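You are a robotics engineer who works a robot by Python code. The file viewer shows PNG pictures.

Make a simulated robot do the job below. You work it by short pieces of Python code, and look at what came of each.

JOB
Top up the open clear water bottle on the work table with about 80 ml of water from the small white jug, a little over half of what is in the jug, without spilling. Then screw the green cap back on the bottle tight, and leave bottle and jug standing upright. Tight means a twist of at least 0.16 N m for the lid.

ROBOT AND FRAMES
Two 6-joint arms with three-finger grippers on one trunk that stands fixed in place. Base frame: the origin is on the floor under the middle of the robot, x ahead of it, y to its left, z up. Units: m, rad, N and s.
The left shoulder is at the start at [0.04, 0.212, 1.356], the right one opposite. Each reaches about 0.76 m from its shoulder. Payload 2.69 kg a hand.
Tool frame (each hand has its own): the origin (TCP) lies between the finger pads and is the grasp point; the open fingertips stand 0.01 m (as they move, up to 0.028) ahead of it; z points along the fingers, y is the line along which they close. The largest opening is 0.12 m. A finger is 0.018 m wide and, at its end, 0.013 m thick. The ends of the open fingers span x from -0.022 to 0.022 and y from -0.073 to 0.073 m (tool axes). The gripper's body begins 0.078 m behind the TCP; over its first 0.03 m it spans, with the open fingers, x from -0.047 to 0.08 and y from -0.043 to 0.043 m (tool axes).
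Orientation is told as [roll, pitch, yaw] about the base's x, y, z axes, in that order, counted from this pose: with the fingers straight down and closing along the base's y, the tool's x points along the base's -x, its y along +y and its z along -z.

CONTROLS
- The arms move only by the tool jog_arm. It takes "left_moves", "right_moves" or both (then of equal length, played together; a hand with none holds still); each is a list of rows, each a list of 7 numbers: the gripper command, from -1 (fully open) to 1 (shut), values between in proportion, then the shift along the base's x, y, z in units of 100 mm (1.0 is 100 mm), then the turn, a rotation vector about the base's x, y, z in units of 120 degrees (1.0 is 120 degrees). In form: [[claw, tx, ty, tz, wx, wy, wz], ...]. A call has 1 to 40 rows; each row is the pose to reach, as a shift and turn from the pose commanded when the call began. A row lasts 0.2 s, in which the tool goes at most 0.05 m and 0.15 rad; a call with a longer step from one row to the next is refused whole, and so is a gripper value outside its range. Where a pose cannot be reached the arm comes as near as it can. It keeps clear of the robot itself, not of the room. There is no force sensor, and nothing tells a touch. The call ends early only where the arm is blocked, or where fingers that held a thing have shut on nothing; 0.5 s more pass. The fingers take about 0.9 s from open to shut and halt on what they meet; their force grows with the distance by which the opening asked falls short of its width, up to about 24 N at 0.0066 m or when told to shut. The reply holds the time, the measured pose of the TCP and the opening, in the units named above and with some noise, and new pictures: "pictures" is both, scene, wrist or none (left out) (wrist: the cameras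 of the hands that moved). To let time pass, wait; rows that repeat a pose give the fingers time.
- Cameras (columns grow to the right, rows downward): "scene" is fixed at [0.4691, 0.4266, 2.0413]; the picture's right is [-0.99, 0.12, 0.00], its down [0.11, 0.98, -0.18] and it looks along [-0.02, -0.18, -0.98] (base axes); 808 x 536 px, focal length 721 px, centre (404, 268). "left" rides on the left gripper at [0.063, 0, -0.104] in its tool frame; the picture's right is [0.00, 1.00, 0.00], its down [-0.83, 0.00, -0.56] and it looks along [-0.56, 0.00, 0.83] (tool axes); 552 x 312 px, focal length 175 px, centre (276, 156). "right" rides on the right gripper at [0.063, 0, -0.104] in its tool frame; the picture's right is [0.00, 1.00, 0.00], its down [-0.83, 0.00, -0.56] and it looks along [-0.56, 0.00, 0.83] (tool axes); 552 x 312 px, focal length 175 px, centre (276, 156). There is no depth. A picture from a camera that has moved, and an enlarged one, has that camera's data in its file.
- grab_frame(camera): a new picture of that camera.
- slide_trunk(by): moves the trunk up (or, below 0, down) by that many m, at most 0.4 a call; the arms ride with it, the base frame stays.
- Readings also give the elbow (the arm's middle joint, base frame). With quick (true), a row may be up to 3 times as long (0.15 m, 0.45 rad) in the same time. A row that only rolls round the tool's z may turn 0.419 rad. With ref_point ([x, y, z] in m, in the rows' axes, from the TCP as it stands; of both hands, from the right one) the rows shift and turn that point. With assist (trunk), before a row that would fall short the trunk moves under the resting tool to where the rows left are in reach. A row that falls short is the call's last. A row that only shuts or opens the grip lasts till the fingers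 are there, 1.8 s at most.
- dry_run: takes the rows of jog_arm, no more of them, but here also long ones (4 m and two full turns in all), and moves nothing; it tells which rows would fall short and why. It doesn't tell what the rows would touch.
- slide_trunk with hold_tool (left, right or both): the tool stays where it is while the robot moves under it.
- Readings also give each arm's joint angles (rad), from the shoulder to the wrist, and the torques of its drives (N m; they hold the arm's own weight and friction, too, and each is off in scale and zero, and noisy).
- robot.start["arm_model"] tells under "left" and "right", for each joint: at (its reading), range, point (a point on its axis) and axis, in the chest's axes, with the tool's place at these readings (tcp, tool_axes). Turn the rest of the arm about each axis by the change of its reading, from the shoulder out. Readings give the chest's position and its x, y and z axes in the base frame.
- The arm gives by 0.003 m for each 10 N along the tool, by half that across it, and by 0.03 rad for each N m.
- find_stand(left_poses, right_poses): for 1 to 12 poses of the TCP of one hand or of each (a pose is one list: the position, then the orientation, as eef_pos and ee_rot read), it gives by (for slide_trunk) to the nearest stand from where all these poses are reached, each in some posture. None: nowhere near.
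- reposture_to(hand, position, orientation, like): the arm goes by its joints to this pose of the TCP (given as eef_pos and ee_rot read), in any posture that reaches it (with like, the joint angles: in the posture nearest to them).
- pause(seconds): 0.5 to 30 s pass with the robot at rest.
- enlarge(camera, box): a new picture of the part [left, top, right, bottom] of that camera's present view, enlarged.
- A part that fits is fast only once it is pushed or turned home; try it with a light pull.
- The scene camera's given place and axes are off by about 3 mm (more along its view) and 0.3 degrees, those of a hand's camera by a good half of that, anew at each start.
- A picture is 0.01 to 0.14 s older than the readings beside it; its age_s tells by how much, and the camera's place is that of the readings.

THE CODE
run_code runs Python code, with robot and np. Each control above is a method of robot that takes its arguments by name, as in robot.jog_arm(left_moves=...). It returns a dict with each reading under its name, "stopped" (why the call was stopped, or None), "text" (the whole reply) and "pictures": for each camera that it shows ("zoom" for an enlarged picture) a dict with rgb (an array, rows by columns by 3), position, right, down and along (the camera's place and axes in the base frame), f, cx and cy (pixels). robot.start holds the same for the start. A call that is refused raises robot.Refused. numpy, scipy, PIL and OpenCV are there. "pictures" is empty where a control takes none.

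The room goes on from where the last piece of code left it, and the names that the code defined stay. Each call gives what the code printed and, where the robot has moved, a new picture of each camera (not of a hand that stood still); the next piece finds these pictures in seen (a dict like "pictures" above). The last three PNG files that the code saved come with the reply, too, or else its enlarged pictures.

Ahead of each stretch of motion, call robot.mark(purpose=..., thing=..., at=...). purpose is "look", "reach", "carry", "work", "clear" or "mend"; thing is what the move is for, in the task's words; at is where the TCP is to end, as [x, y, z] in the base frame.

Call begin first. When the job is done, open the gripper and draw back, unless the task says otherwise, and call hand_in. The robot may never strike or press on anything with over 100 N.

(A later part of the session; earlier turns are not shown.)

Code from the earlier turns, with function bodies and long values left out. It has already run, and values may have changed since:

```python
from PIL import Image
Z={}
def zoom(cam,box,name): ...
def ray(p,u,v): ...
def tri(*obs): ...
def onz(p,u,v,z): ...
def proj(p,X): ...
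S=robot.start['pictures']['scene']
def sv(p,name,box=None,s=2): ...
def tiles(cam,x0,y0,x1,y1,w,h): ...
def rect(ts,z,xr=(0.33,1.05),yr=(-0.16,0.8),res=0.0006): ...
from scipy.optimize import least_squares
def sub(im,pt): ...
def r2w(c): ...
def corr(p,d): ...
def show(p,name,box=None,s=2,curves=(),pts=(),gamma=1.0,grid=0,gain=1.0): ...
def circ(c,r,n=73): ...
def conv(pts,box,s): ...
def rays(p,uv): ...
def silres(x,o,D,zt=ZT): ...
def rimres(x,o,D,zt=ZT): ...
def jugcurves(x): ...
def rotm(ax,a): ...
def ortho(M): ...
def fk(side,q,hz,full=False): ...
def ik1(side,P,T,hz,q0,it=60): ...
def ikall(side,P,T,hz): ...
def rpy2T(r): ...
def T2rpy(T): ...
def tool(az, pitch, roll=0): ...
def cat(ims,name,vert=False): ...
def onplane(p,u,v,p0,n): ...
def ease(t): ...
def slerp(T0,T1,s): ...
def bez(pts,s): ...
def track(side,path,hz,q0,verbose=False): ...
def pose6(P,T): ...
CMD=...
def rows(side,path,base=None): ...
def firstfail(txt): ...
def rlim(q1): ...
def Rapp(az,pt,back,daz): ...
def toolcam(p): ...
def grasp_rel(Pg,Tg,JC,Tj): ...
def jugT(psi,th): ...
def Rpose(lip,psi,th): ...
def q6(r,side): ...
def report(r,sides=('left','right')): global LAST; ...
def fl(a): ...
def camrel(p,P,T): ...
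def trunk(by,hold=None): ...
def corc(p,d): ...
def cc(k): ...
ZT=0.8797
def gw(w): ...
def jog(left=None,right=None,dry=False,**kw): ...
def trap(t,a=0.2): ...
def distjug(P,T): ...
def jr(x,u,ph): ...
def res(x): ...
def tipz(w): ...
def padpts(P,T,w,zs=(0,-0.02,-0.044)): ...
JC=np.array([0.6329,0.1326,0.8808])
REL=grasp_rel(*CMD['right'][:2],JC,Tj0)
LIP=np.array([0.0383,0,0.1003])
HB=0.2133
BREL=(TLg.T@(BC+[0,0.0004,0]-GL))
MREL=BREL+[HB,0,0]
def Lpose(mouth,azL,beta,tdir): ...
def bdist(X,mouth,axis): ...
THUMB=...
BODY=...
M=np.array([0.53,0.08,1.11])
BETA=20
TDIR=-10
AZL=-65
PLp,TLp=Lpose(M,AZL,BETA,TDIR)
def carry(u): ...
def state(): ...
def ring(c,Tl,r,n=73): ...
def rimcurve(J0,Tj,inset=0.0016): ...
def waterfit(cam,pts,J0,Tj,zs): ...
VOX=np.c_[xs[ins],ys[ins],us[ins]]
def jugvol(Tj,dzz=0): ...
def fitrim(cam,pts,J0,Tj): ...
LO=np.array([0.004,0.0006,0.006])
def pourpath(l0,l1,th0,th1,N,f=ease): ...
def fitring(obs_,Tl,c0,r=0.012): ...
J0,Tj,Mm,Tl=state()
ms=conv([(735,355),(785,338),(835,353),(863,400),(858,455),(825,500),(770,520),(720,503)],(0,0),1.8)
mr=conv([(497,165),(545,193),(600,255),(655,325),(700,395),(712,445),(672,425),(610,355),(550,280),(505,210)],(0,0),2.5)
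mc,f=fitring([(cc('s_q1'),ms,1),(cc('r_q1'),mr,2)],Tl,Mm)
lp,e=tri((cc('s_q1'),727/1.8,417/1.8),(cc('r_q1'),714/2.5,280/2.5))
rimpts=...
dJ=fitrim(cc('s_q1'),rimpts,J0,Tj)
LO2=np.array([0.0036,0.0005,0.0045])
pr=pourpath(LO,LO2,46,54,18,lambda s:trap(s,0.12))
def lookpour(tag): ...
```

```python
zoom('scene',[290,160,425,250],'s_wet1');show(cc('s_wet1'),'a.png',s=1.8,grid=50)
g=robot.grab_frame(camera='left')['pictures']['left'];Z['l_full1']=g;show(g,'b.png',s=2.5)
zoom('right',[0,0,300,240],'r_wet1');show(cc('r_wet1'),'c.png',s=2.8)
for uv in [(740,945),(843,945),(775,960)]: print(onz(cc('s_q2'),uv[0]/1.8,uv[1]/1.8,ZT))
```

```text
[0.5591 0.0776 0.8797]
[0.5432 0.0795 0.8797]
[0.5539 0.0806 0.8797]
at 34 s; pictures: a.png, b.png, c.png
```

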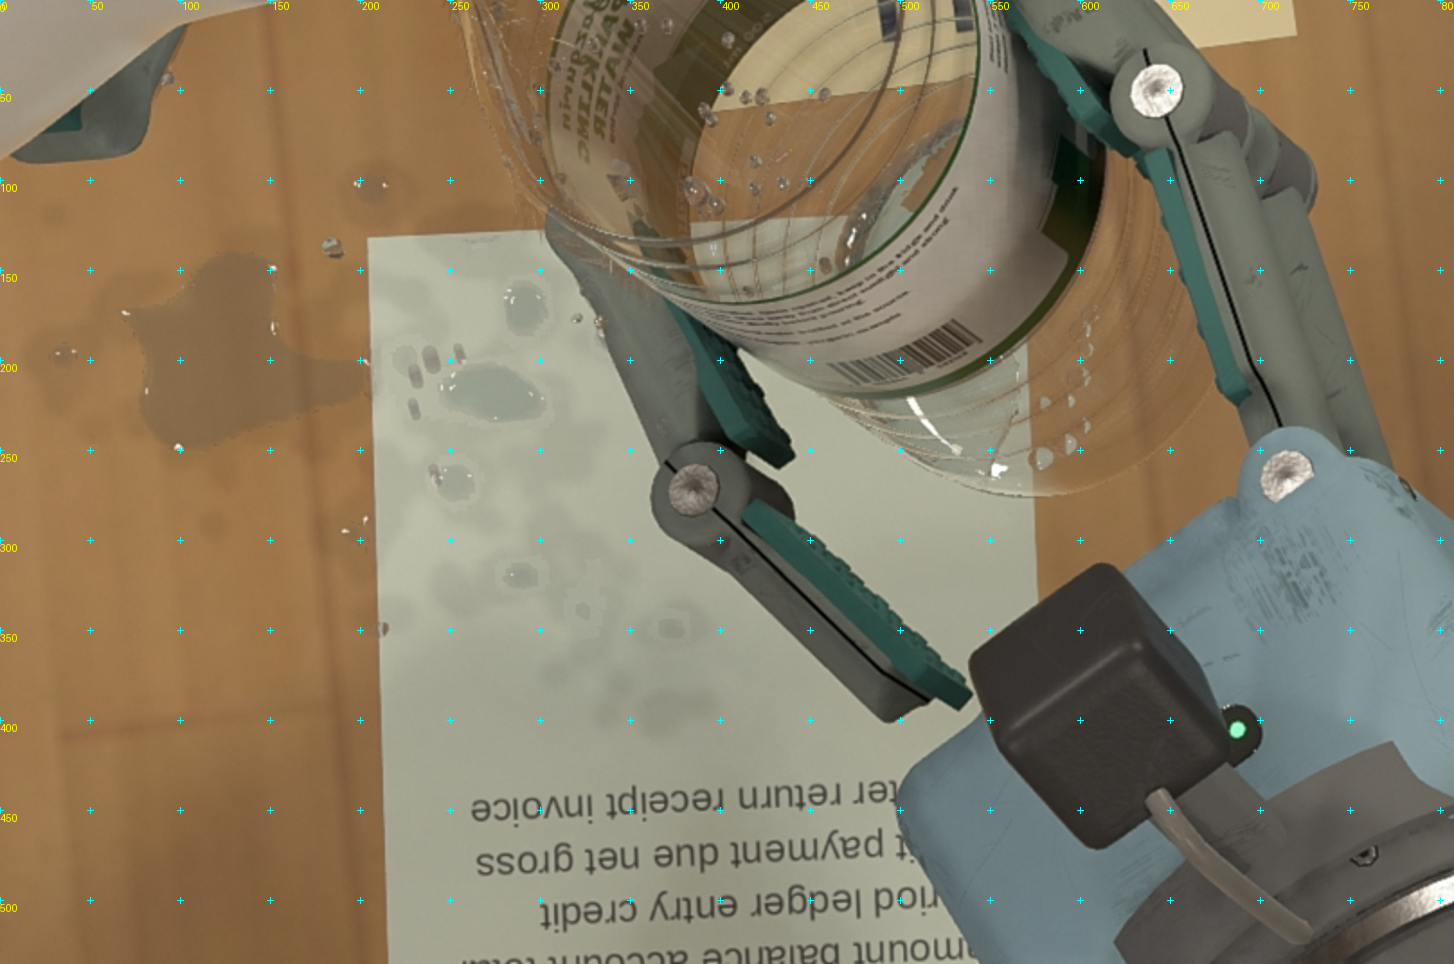

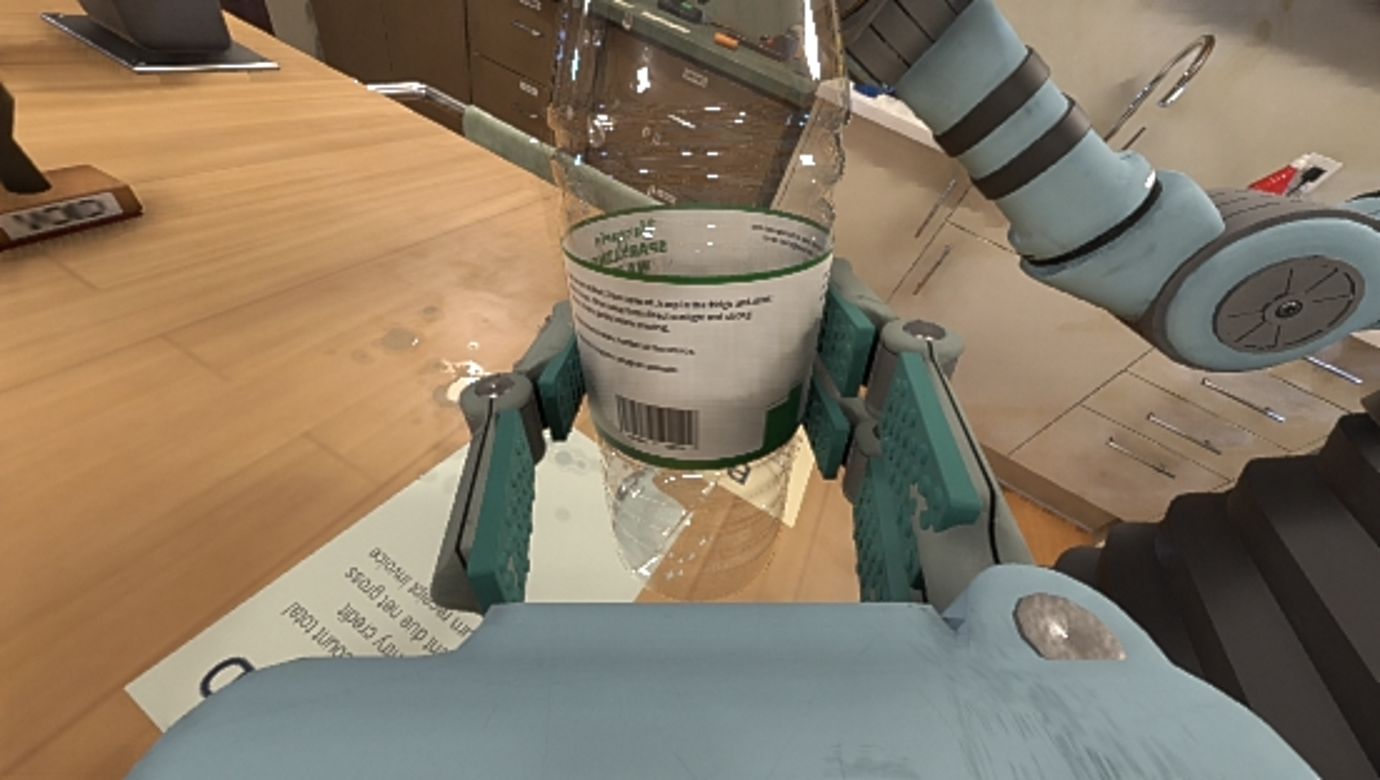

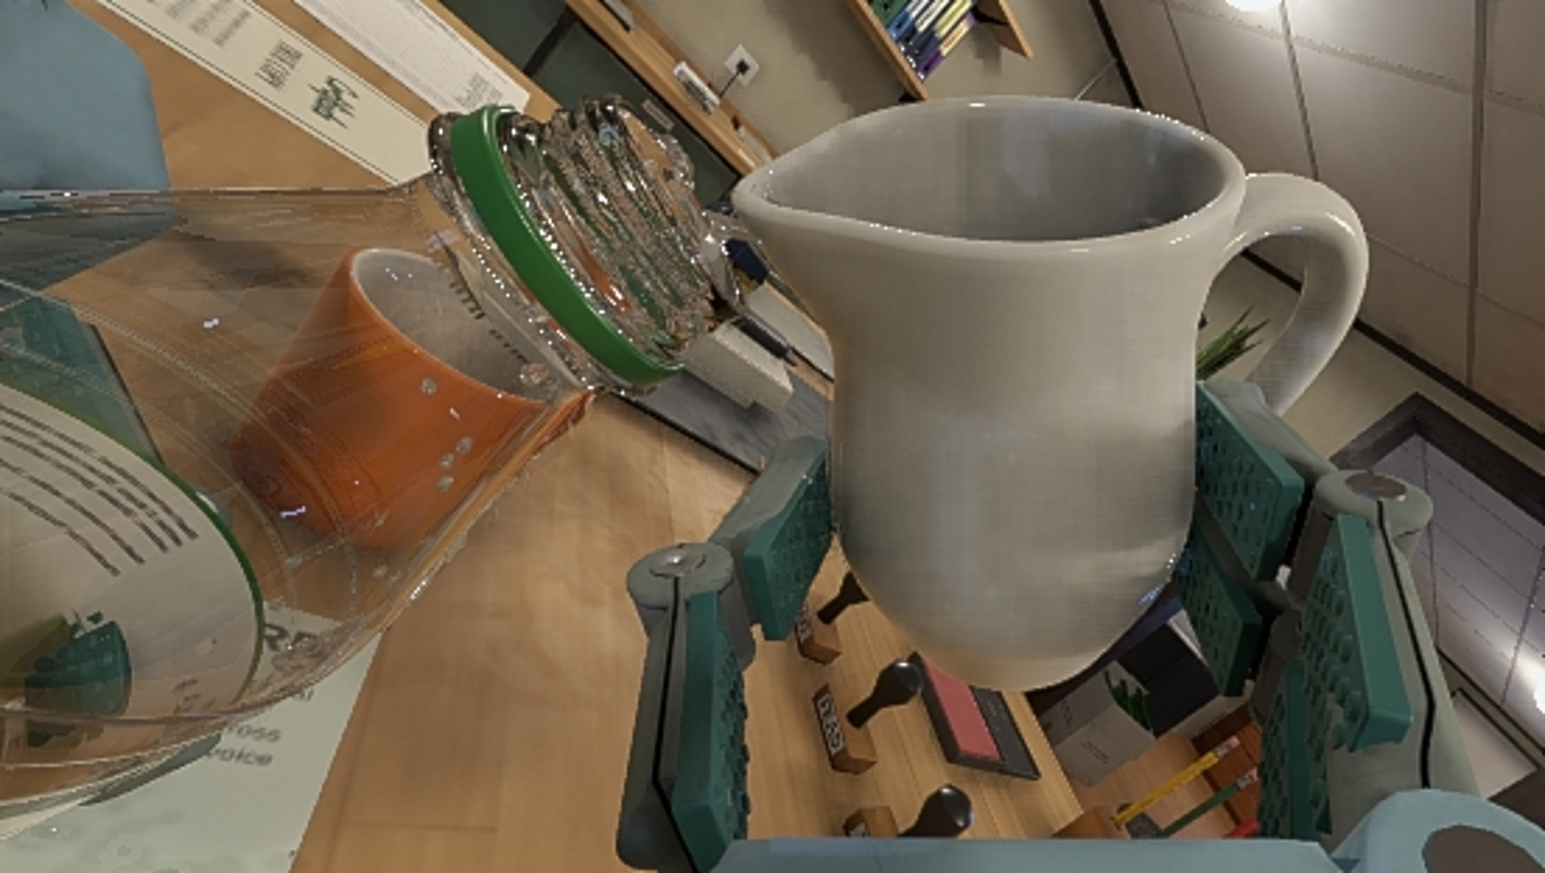

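```python
THS=np.arange(50,78.1,1.0);HS=np.arange(-16,14.1,0.5)
VT=np.array([np.searchsorted(np.sort((VOX-LIP)@jugT(180,t)[2]),HS/1000)/1000 for t in THS])
def Vrow(th): i=min(int(th-50),len(THS)-2);f=th-50-i;return VT[i]*(1-f)+VT[i+1]*f
def head(th,V): return np.interp(V,Vrow(th),HS)
def theta_for(V,h): 
    v=np.array([np.interp(h,HS,r_) for r_ in VT]);return float(np.interp(-V,-v,THS))
def simulate(ths,V,k=0.26,h0=1.5,th0=54):
    tt=np.arange(len(ths)+1)*0.2;Qs=[]
    for t in np.arange(0,tt[-1],0.01):
        Q=k*max(0,head(np.interp(t,tt,[th0]+list(ths)),V)-h0)**2;V-=Q*0.01;Qs.append(Q)
    return V,np.array(Qs)[19::20]
Vn=float(np.interp(2.1,HS,Vrow(54)))
def design(Q,n=33):
    h=1.5+np.sqrt(Q/0.26);ths=[theta_for(Vn-Q*max(0,0.2*(i+1)-0.27),h) for i in range(n)]
    ths[0]=54+(ths[1]-54)*0.55;e=ths[-1]
    return ths+[e-4,e-8.5,e-11,e-12]
Qs_=np.arange(9,13,0.1);Qd=Qs_[np.argmin([abs(Vn-simulate(design(Q),Vn)[0]-71.5) for Q in Qs_])]
ths=design(Qd);n=len(ths)
xo=[0.0042,0.0056]+[0.006]*(n-6)+[0.004,0.0022,0.002,0.002]
zo=[0.004,0.0035]+list(np.linspace(0.0032,0.0025,n-6))+[0.0027,0.0035,0.004,0.004]
pr=[Rpose(M+np.array([x,0.0003,z]),180,t) for x,z,t in zip(xo,zo,ths)]
assert 66<max(ths)<73 and n<=40
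r=jog(right=pr)
print(Qd,np.round(ths,1),simulate(ths,Vn),[Vn-simulate(ths,Vn,k)[0] for k in (0.15,0.26,0.4)])
lookpour('q3')
zoom('scene',[290,160,425,250],'s_wet2');show(cc('s_wet2'),'b.png',s=1.8,grid=50)
```

```text
t 45.0 stopped None chest [0.0001, 0.0005, 1.1885]
right pos [0.6017 0.0658 1.1123] err [ 0.0016 -0.0007 -0.0003] rot err [-0.0007  0.001  -0.0002] w 0.0742 
   q [ 0.852 -0.19   1.031  1.477 -0.998  0.88 ] tq [16.56 -4.24  7.42  1.84  0.64 -0.04]
11.099999999999993 [57.1 59.7 60.  60.4 60.8 61.2 61.5 61.9 62.3 62.6 63.  63.4 63.8 64.1 64.5 64.9 65.3 65.7 66.  66.4 66.8 67.2 67.6 68.  68.4 68.8 69.2 69.6 70.
 70.4 70.8 71.3 71.7 67.7 63.2 60.7 59.7] (np.float64(66.45565654733545), array([ 3.7779, 10.5102, 10.9402, 10.9584, 10.9753, 10.9903, 11.0035, 11.015 , 11.0246, 11.0331, 11.0407, 11.0476, 11.0538, 11.0593, 11.0643,
       11.0686, 11.0724, 11.0745, 11.0766, 11.08  , 11.0823, 11.0846, 11.0862, 11.088 , 11.0894, 11.0906, 11.0923, 11.092 , 11.0919, 11.094 ,
       11.0948, 11.0957, 11.095 ,  1.144 ,  0.    ,  0.    ,  0.    ])) [np.float64(61.591212984268594), np.float64(71.35434345266455), np.float64(77.33740058101552)]
at 46 s; pictures: scene, right, a.png, c.png, b.png
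```

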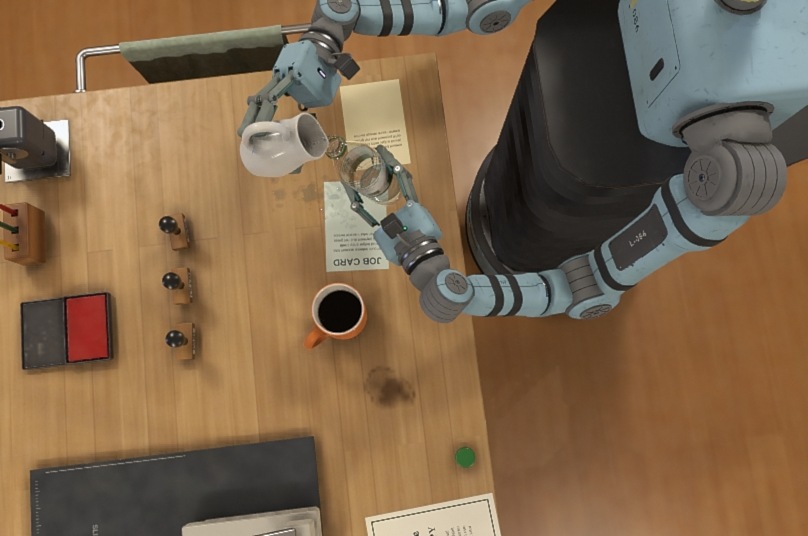

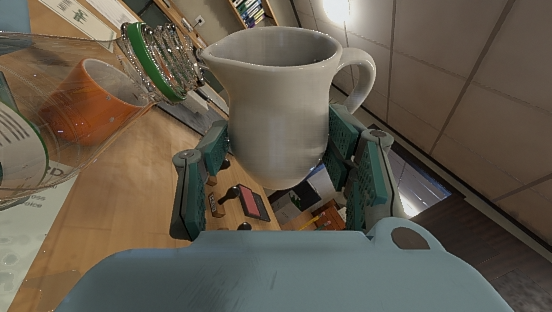

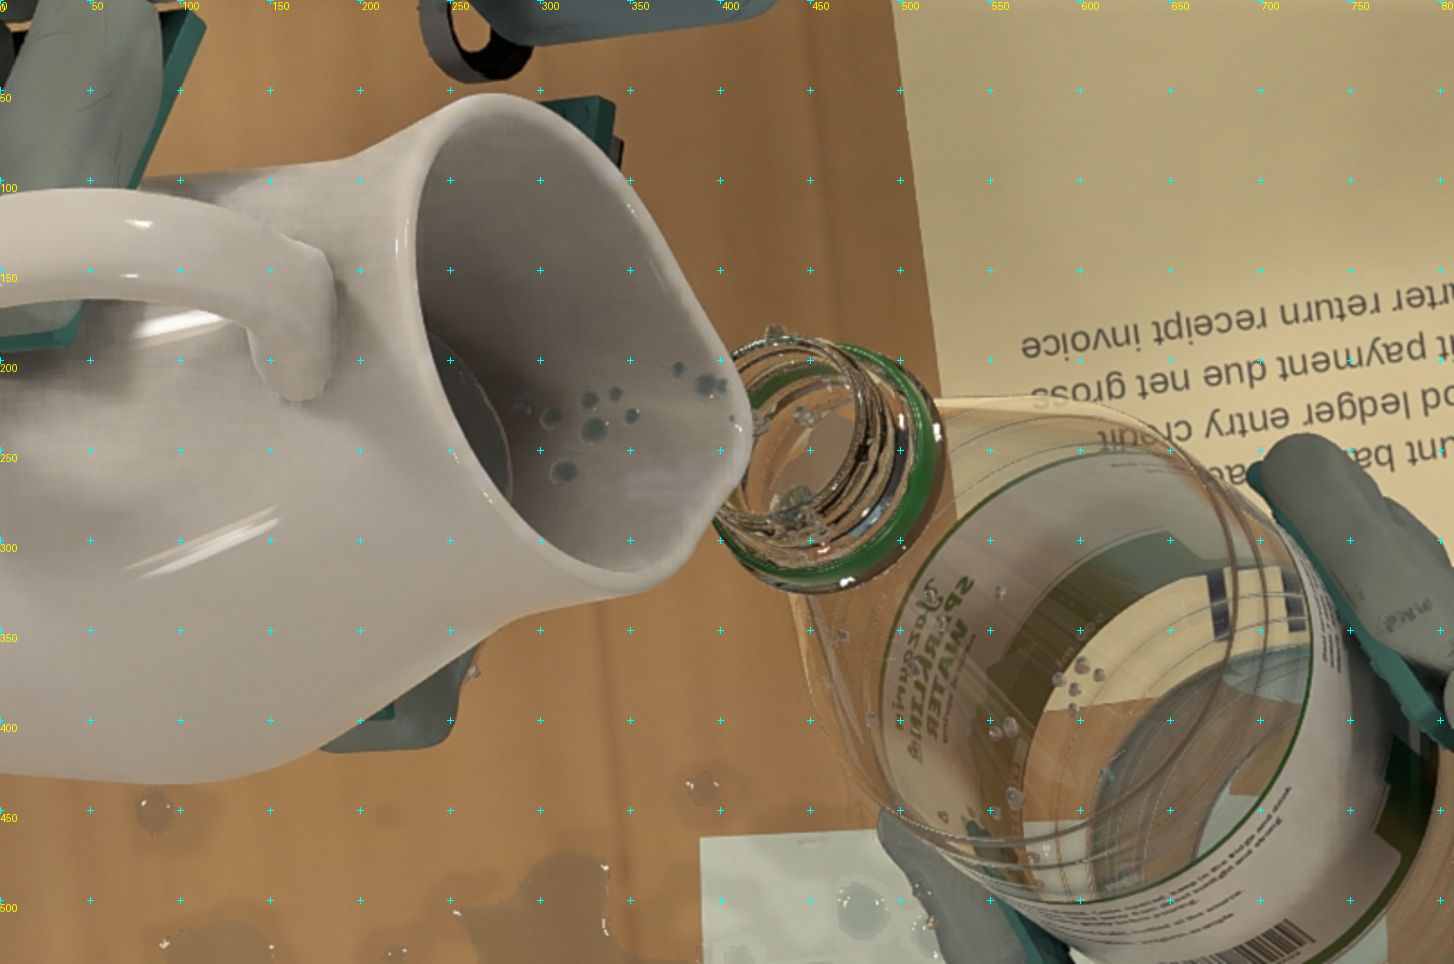

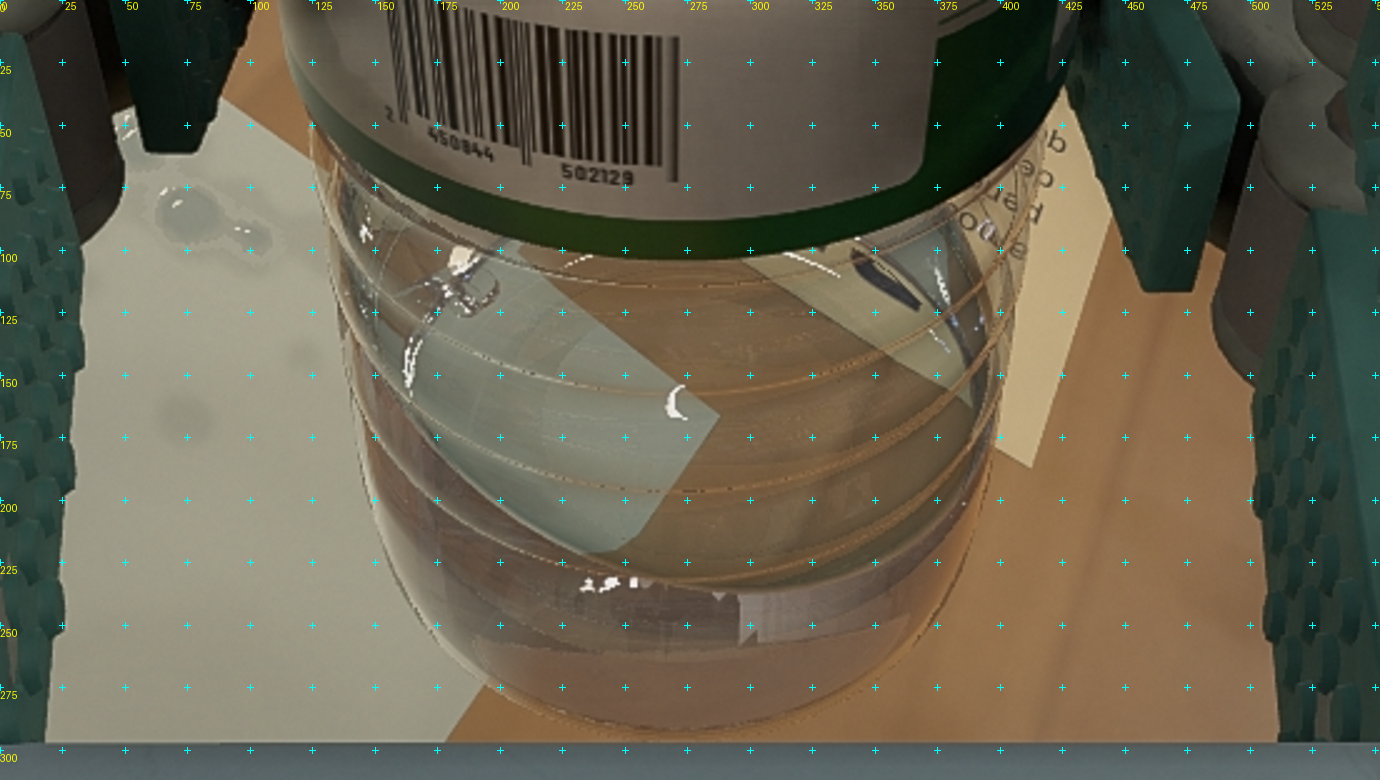

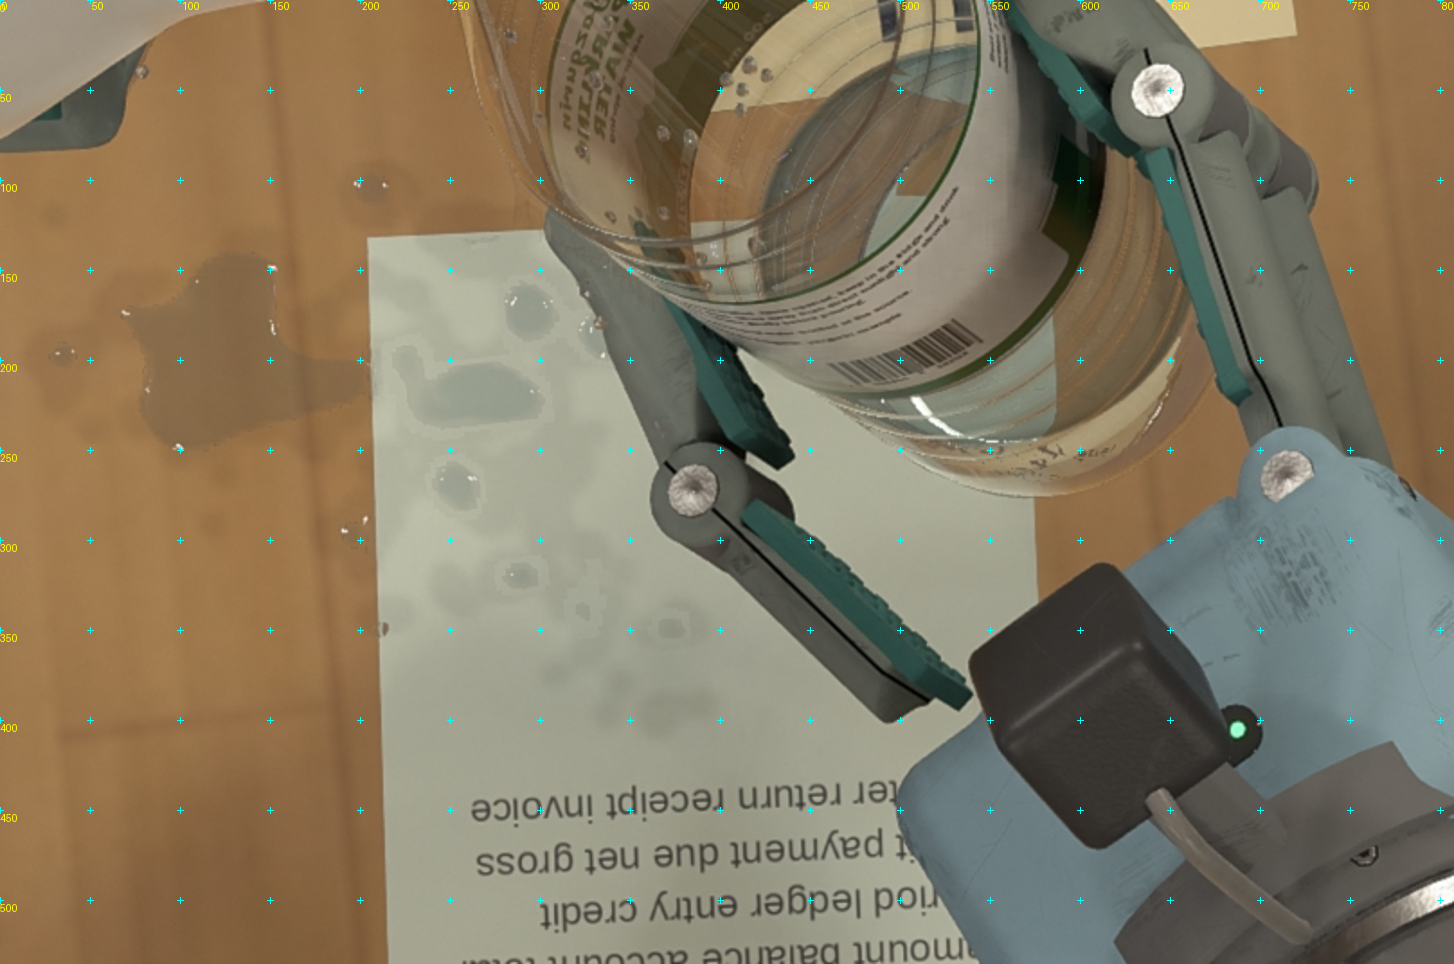

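```python
J0,Tj,Mm,Tl=state();ax=Tl[:,0];B0=Mm-ax*HB
cam=cc('l_q3')
# place the bottle in the left camera by the label's lower edge
lab=conv([(330,128),(400,183),(480,225),(580,252),(680,261),(780,253),(880,228),(960,190),(1030,135)],(0,0),2.5)
lc,f=fitring([(cam,lab,1)],Tl,B0+ax*0.0625,0.0319);print('label ring',(lc-B0)@Tl,f.round(1))
def wallhit(cam,pts,B0,r,far=False):
    o_,D=rays(cam,pts);o2=((o_-B0)@Tl)[1:];out=[]
    for d in D:
        d2=(d@Tl)[1:];a=d2@d2;b=o2@d2;c=o2@o2-r*r;disc=max(b*b-a*c,0);t=(-b+(1 if far else -1)*np.sqrt(disc))/a;X=o_+t*d
        out.append((X[2]-B0[2])/ax[2])
    return np.array(out)
wl=conv([(385,385),(420,440),(470,492),(530,532),(590,562),(660,583),(740,594),(810,590),(870,572),(920,540),(960,500)],(0,0),2.5)
for rr_ in (0.0312,0.030,0.029):
    print(rr_,wallhit(cam,wl,B0,rr_), wallhit(cc('s_q3'),conv([(1280,643),(1200,665),(1140,715),(1100,790),(1090,860)],(0,0),1.8),B0,rr_,True))
# bottom outline
cvs=[ring(B0+ax*u,Tl,r_) for u,r_ in ((0.0,0.026),(0.004,0.030),(0.012,0.0317),(0.0625,0.0319))]
show(cam,'a.png',s=2.5,curves=cvs)
rimpts=conv([(500,102),(560,130),(620,190),(680,275),(725,350),(746,420),(725,490),(690,545),(650,575),(600,578),(540,548),(475,475),(425,370),(407,260),(420,170),(455,118)],(0,0),1.8)
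dJ=fitrim(cc('s_q3'),rimpts,J0,Tj)
waterfit(cc('s_q3'),conv([(432,338),(470,372),(500,420),(513,480)],(0,0),1.8),J0+dJ,Tj,np.arange(-0.012,-0.003,0.001))
zoom('scene',[250,150,385,240],'s_wet3');show(cc('s_wet3'),'b.png',s=1.8,grid=50)
zoom('left',[205,160,355,245],'l_q4');show(cc('l_q4'),'c.png',s=2.5,grid=25)
```

```text
label ring [ 0.063  -0.0011  0.0003] [0.7 1.2 0.2 0.5 0.6 0.4 0.4 0.7 0.4]
0.0312 [0.0293 0.0295 0.0301 0.0312 0.0317 0.0324 0.0327 0.0329 0.0333 0.0342 0.0351] [0.034  0.0343 0.0327 0.0312 0.0313]
0.03 [0.0222 0.0258 0.0274 0.0289 0.0296 0.0304 0.0307 0.0308 0.0309 0.0313 0.031 ] [0.0373 0.0369 0.0352 0.0339 0.0347]
0.029 [0.016  0.0222 0.025  0.027  0.0279 0.0288 0.0291 0.029  0.0288 0.0286 0.0265] [0.0401 0.0391 0.0372 0.0362 0.0376]
rim fit [-0.0003 -0.0005  0.0016] [1.3 2.6 3.3 1.4 2.4 0.8 3.  1.3 1.6 1.9 0.7 0.5 1.4 0.4 0.2 0.3]
-0.012 [1.1 1.2 1.  0.6] u [59. 63. 66. 66.] vol 45.302
-0.011 [ 0.4  0.5  0.2 -0.1] u [60. 63. 66. 67.] vol 48.88
-0.01 [-0.4 -0.3 -0.5 -0.8] u [60. 64. 67. 68.] vol 52.53
-0.009 [-1.1 -1.1 -1.3 -1.5] u [61. 65. 67. 68.] vol 56.274
-0.008 [-1.9 -1.8 -2.  -2.1] u [61. 65. 68. 69.] vol 60.182
-0.007 [-2.6 -2.6 -2.8 -2.8] u [62. 66. 69. 69.] vol 64.106
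-0.006 [-3.4 -3.4 -3.5 -3.4] u [63. 66. 69. 70.] vol 68.174
-0.005 [-4.1 -4.1 -4.3 -4.1] u [63. 67. 70. 71.] vol 72.36
-0.004 [-4.8 -4.9 -5.  -4.7] u [64. 68. 70. 71.] vol 76.658
at 46 s; pictures: a.png, b.png, c.png
```

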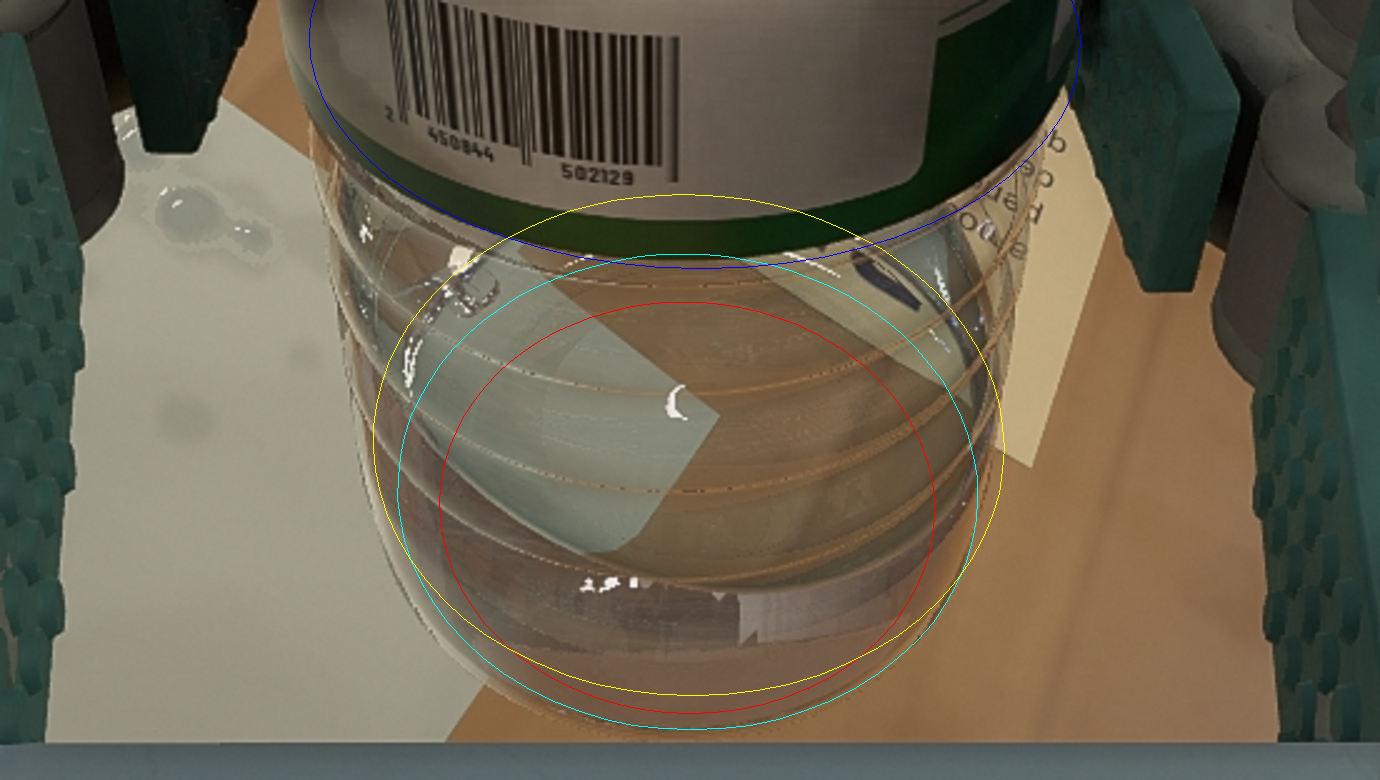

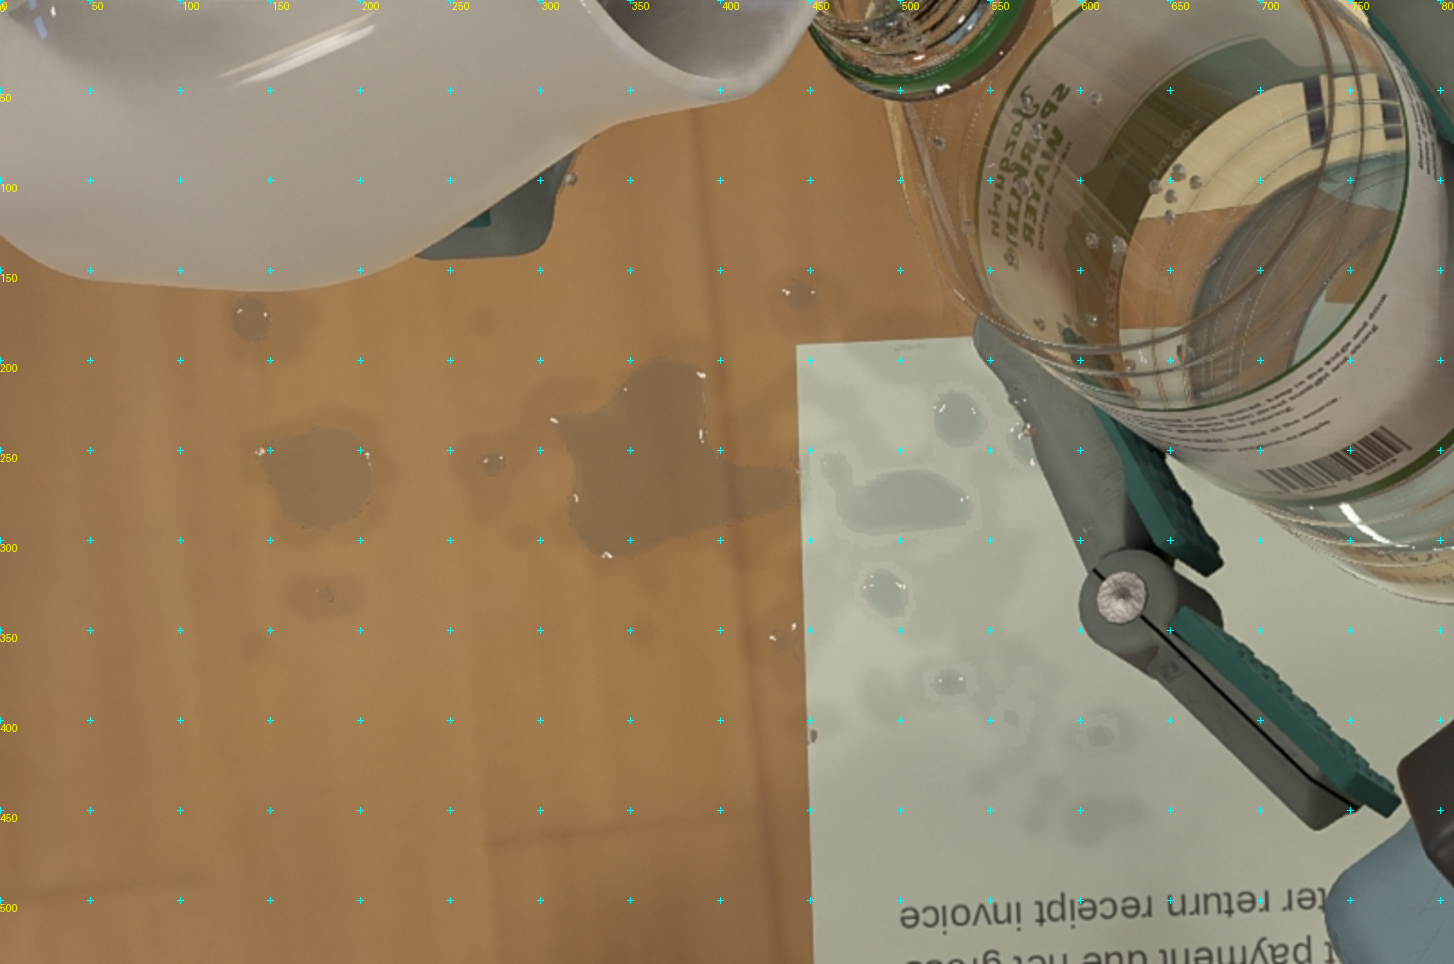

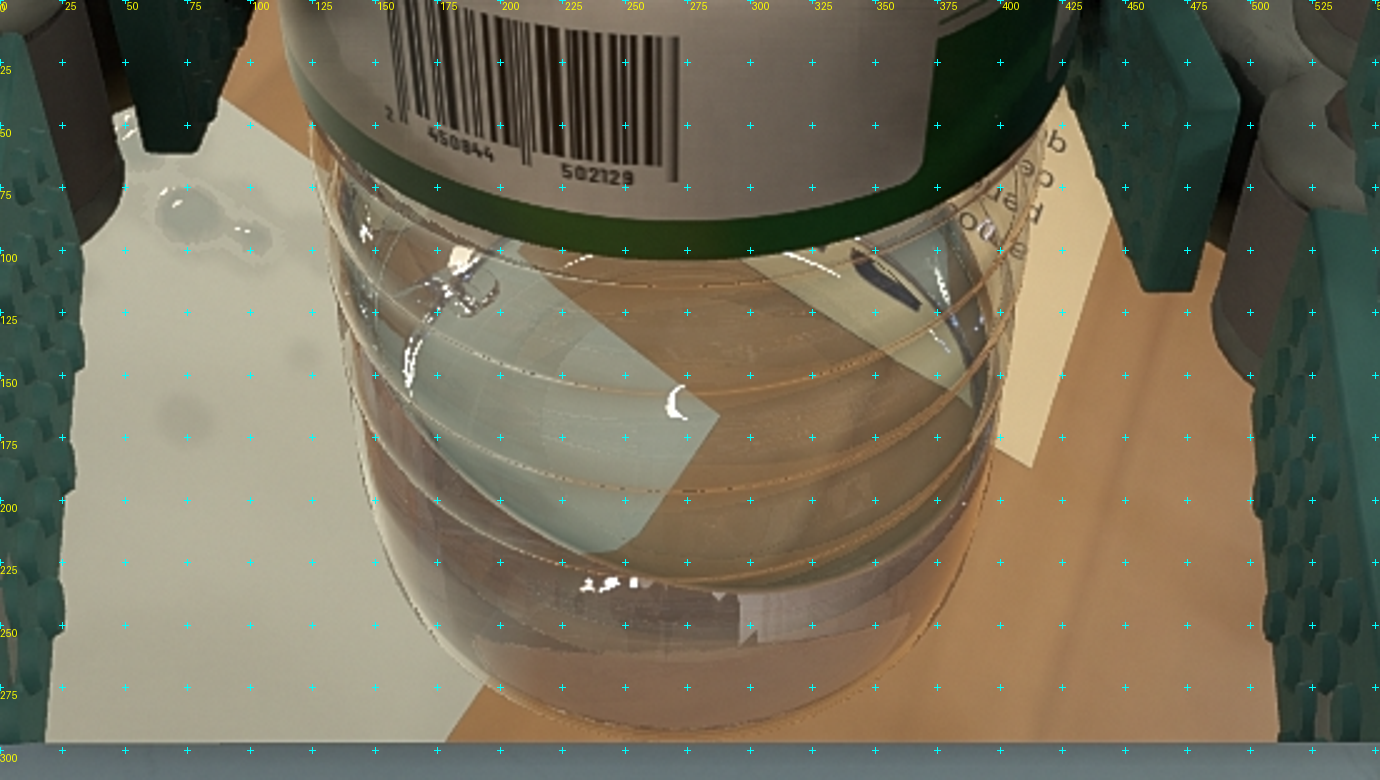

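```python
PSI1=166.5
JC1=np.array([0.633,0.127,JC[2]-0.0003]);Tj1=jugT(PSI1,0);PJ=JC1+Tj1@REL[0];TJ=Tj1@REL[1]
P0r=CMD['right'][0];P0l=CMD['left'][0];th0=ths[-1]
PLw=np.array([0.452,0.105,0.98])
N=22;pl=[];pr=[];cl=[]
for s in np.linspace(0,1,N+1)[1:]:
    u=float(ease(s));a=float(ease(s/0.62));b=float(ease(s/0.5))
    Pr=bez([P0r,P0r+[0.035,0,-0.02],PJ+[0,-0.012,0.06],PJ],u);Tr=jugT(180+(PSI1-180)*u**3,th0*(1-a))@REL[1];pr.append((Pr,Tr))
    P=P0l+(PLw-P0l)*b;T=Lpose(M,AZL,BETA*(1-b),TDIR)[1];pl.append((P,T))
    XL=np.r_[THUMB+[0,0.006,0],BODY]@T.T+P;XR=np.r_[THUMB,BODY]@Tr.T+Pr
    cl.append((round(1000*float(bdist(XR,P+T@MREL,T[:,0]).min())),round(1000*float(np.linalg.norm(XL[:,None]-XR[None],axis=2).min()))))
print(cl)
if jog(pl,pr,dry=True) and min(min(c) for c in cl)>15:
    robot.mark(purpose='carry',thing='small white jug',at=fl(PJ))
    r=jog(pl,pr)
    zoom('right',[110,0,440,250],'r_f7')
    a=Z['r_f5']['rgb'].mean(2);b=Z['r_f7']['rgb'].mean(2)
    Image.fromarray(np.stack([a,b,b],-1).astype(np.uint8)).resize((1380,780),Image.BICUBIC).save('a.png')
    zoom('left',[205,160,355,245],'l_q5');J0,Tj,Mm,Tl=state();B0=Mm-Tl[:,0]*HB-0.0011*Tl[:,1]
    show(cc('l_q5'),'b.png',s=2.5,grid=25,curves=[ring(B0+Tl[:,0]*u,Tl,0.0308) for u in (0.025,0.035)])
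```

```text
[(22, 91), (25, 91), (31, 91), (38, 91), (46, 90), (54, 89), (61, 87), (67, 84), (72, 80), (74, 75), (75, 69), (75, 63), (74, 58), (73, 57), (71, 56), (69, 55), (65, 54), (62, 53), (60, 52), (58, 51), (57, 50), (57, 49)]
left 22 rows, max step 0.005 m 0.047 rad ikerr 0.0000 dq [0.03 0.01 0.01 0.04 0.03 0.07] qend [ 0.21  0.33  1.71 -1.4   1.12 -1.19] body margin 0.471 min z 0.924
right 22 rows, max step 0.016 m 0.114 rad ikerr 0.0000 dq [0.02 0.01 0.07 0.06 0.05 0.13] qend [ 0.89 -0.31  0.53  1.11 -0.66  1.7 ] body margin 0.018 min z 0.895
every row is in reach
t 50.3 stopped None chest [-0.0002, 0.0006, 1.1885]
left pos [0.453  0.1046 0.9805] err [ 0.001  -0.0004  0.0005] rot err [-0.0003  0.0007 -0.0039] w 0.0616 
   q [ 0.211  0.328  1.714 -1.403  1.121 -1.185] tq [ 9.2   2.09  4.96  1.53 -0.58 -0.02]
right pos [0.6257 0.1146 0.9204] err [ 0.0009 -0.0002 -0.0009] rot err [0.0005 0.0006 0.0032] w 0.0742 
   q [ 0.883 -0.309  0.548  1.094 -0.672  1.723] tq [16.22 -4.84  6.81  1.12  0.27 -0.06]
at 50 s; pictures: scene, right, left, a.png, b.png
```

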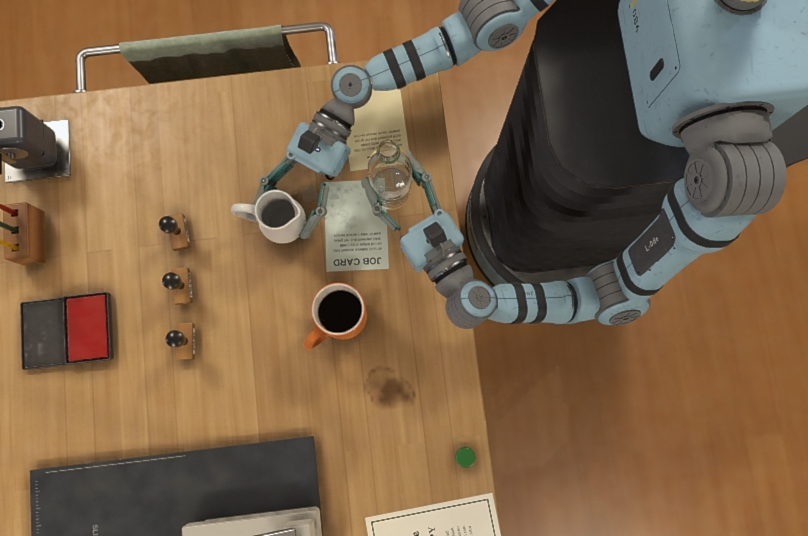

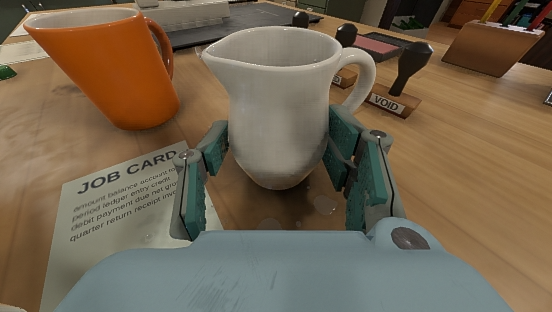

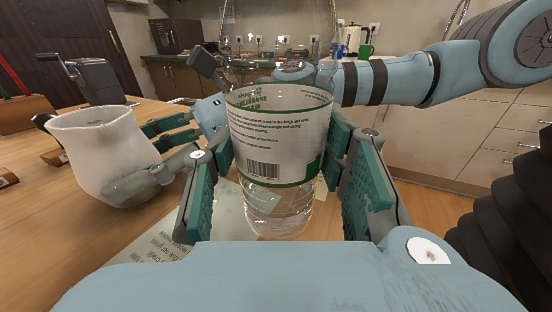

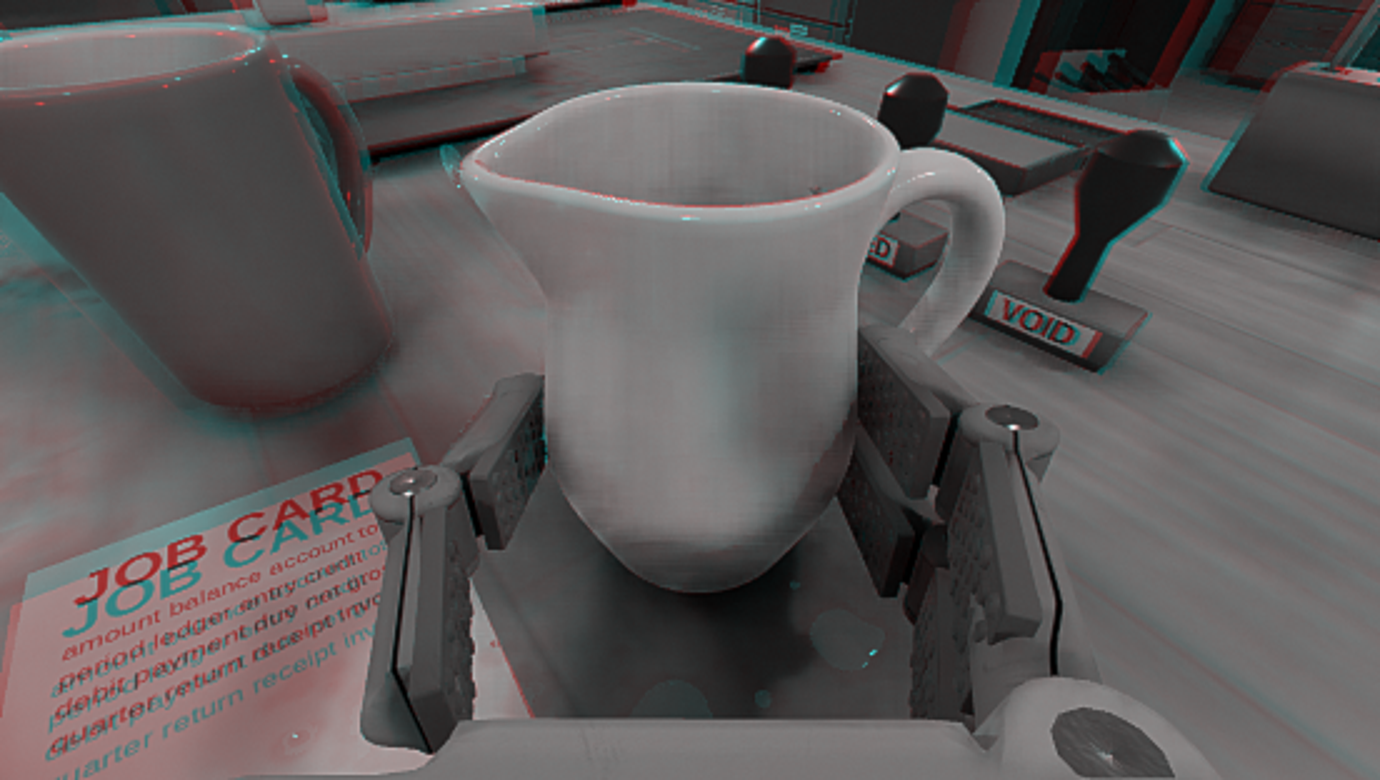

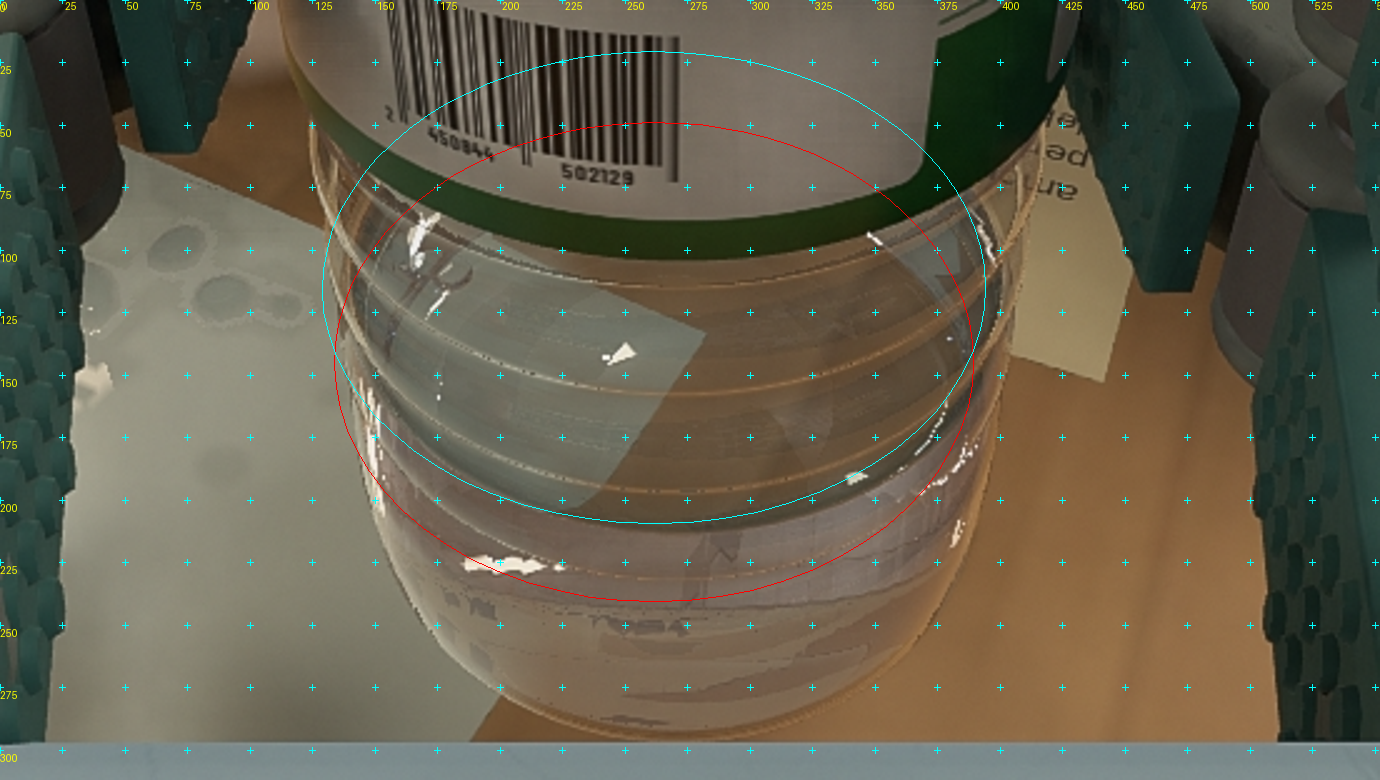

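```python
CB=np.array([0.536,0.044,ZT+0.0004])
TRb=tool(60,12);GRb=CB+[0,0,0.097]-0.008*TRb[:,2];PreR=GRb-0.105*TRb[:,2]+[0,0,0.01]
TLc=tool(-50,0);PLc=CB-TLc@(BREL+[0,-0.0005,0])
P0r,T0r,_=CMD['right'];P0l,T0l,gL=CMD['left']
def gripcloud(w):
    y=w/2;tz=tipz(w);pts=[]
    for sg,xs_ in ((-1,(-.011,0,.011)),(1,(-.024,-.008,.008,.024))):
        for x in xs_:
            for z in np.linspace(tz-0.061,tz,8):
                for yy in (y,y+(0.021 if z<tz-0.04 else 0.014)): pts.append([x,sg*yy,z])
            for s in np.linspace(0,1,7): pts.append([x,sg*((y+0.02)*(1-s)+0.038*s),(tz-0.052)*(1-s)-0.088*s])
    return np.r_[np.array(pts),BODY,BODY-[0,0,0.03],[[0.097,yy,z] for yy in(-.02,.02) for z in(-.095,-.13)]]
def mind(A,B): return float(np.linalg.norm(A[:,None]-B[None],axis=2).min())
pr=[(P0r,T0r,gw(0.095))];pl=[(P0l,T0l,gL)];cl=[]
N=19
for s in np.linspace(0,1,N+1)[1:]:
    u=float(ease(s/0.68));b=float(ease((s-0.38)/0.62))
    Pr=bez([P0r,P0r-0.09*T0r[:,2]+[0,0,0.005],PreR],u);Tr=slerp(T0r,TRb,1-(1-u)**3);pr.append((Pr,Tr,gw(0.095)))
    P=bez([P0l,PLc+[-0.005,0.003,0.022],PLc+[0,0,0.012],PLc],b);T=slerp(T0l,TLc,min(1,b*1.15));pl.append((P,T,gL))
    XL=gripcloud(0.062)@T.T+P;XR=gripcloud(0.095)@Tr.T+Pr
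    cl.append((round(1000*float(bdist(XR,P+T@MREL,T[:,0]).min())),round(1000*mind(XL,XR)),round(1000*(np.linalg.norm(XL[:,:2]-JC1[:2],axis=1).min()-0.039)),round(1000*(np.linalg.norm(XR[:,:2]-JC1[:2],axis=1).min()-0.0375))))
print(cl)
if jog(pl,pr,dry=True) and min(min(c[:3]) for c in cl)>15 and min(c[3] for c in cl)>5:
    robot.mark(purpose='clear',thing='small white jug',at=fl(PreR))
    r=jog(right=pr[:1])
    robot.mark(purpose='carry',thing='clear water bottle',at=fl(PLc))
    r=jog(pl[1:],pr[1:])
```

```text
[(52, 48, 93, 9), (52, 44, 93, 10), (43, 34, 93, 11), (34, 25, 93, 17), (28, 23, 93, 29), (25, 24, 93, 47), (28, 25, 93, 69), (21, 36, 91, 92), (19, 35, 82, 116), (28, 23, 71, 137), (44, 30, 62, 155), (56, 44, 52, 166), (63, 53, 45, 170), (66, 57, 41, 170), (68, 56, 40, 170), (68, 56, 40, 170), (68, 56, 40, 170), (68, 56, 40, 170), (68, 57, 40, 170)]
left 20 rows, max step 0.019 m 0.038 rad ikerr 0.0000 dq [0.03 0.05 0.04 0.06 0.04 0.01] qend [ 0.3   0.02  1.56 -1.78  0.91 -1.2 ] body margin 0.208 min z 0.904
right 20 rows, max step 0.028 m 0.024 rad ikerr 0.0000 dq [0.06 0.06 0.15 0.04 0.09 0.07] qend [ 0.37  0.11  1.89  1.16 -1.29  2.39] body margin 0.018 min z 0.895
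every row is in reach
t 51.1 stopped None chest [-0.0006, 0.0004, 1.1885]
right pos [0.6241 0.1152 0.9212] err [-0.0007  0.0004 -0.0001] rot err [0.0003 0.0004 0.0023] w 0.0947 
   q [ 0.881 -0.311  0.552  1.091 -0.672  1.723] tq [14.72 -4.03  6.1   0.79  0.21 -0.05]
t 55.4 stopped None chest [-0.0003, 0.0, 1.1903]
left pos [0.532  0.0492 0.9602] err [ 0.0003 -0.0014  0.0001] rot err [ 0.0024 -0.0029  0.0001] w 0.0616 
   q [ 0.3    0.019  1.562 -1.787  0.908 -1.201] tq [11.16 -1.24  6.02  1.27 -0.53  0.03]
right pos [ 0.481  -0.0515  1.0111] err [0.0003 0.0002 0.0005] rot err [ 0.0002  0.003  -0.0019] w 0.0947 
   q [ 0.365  0.108  1.895  1.159 -1.29   2.402] tq [10.4  -0.56  5.15  0.87  1.09 -0.08]
at 55 s; pictures: scene, right, left
```

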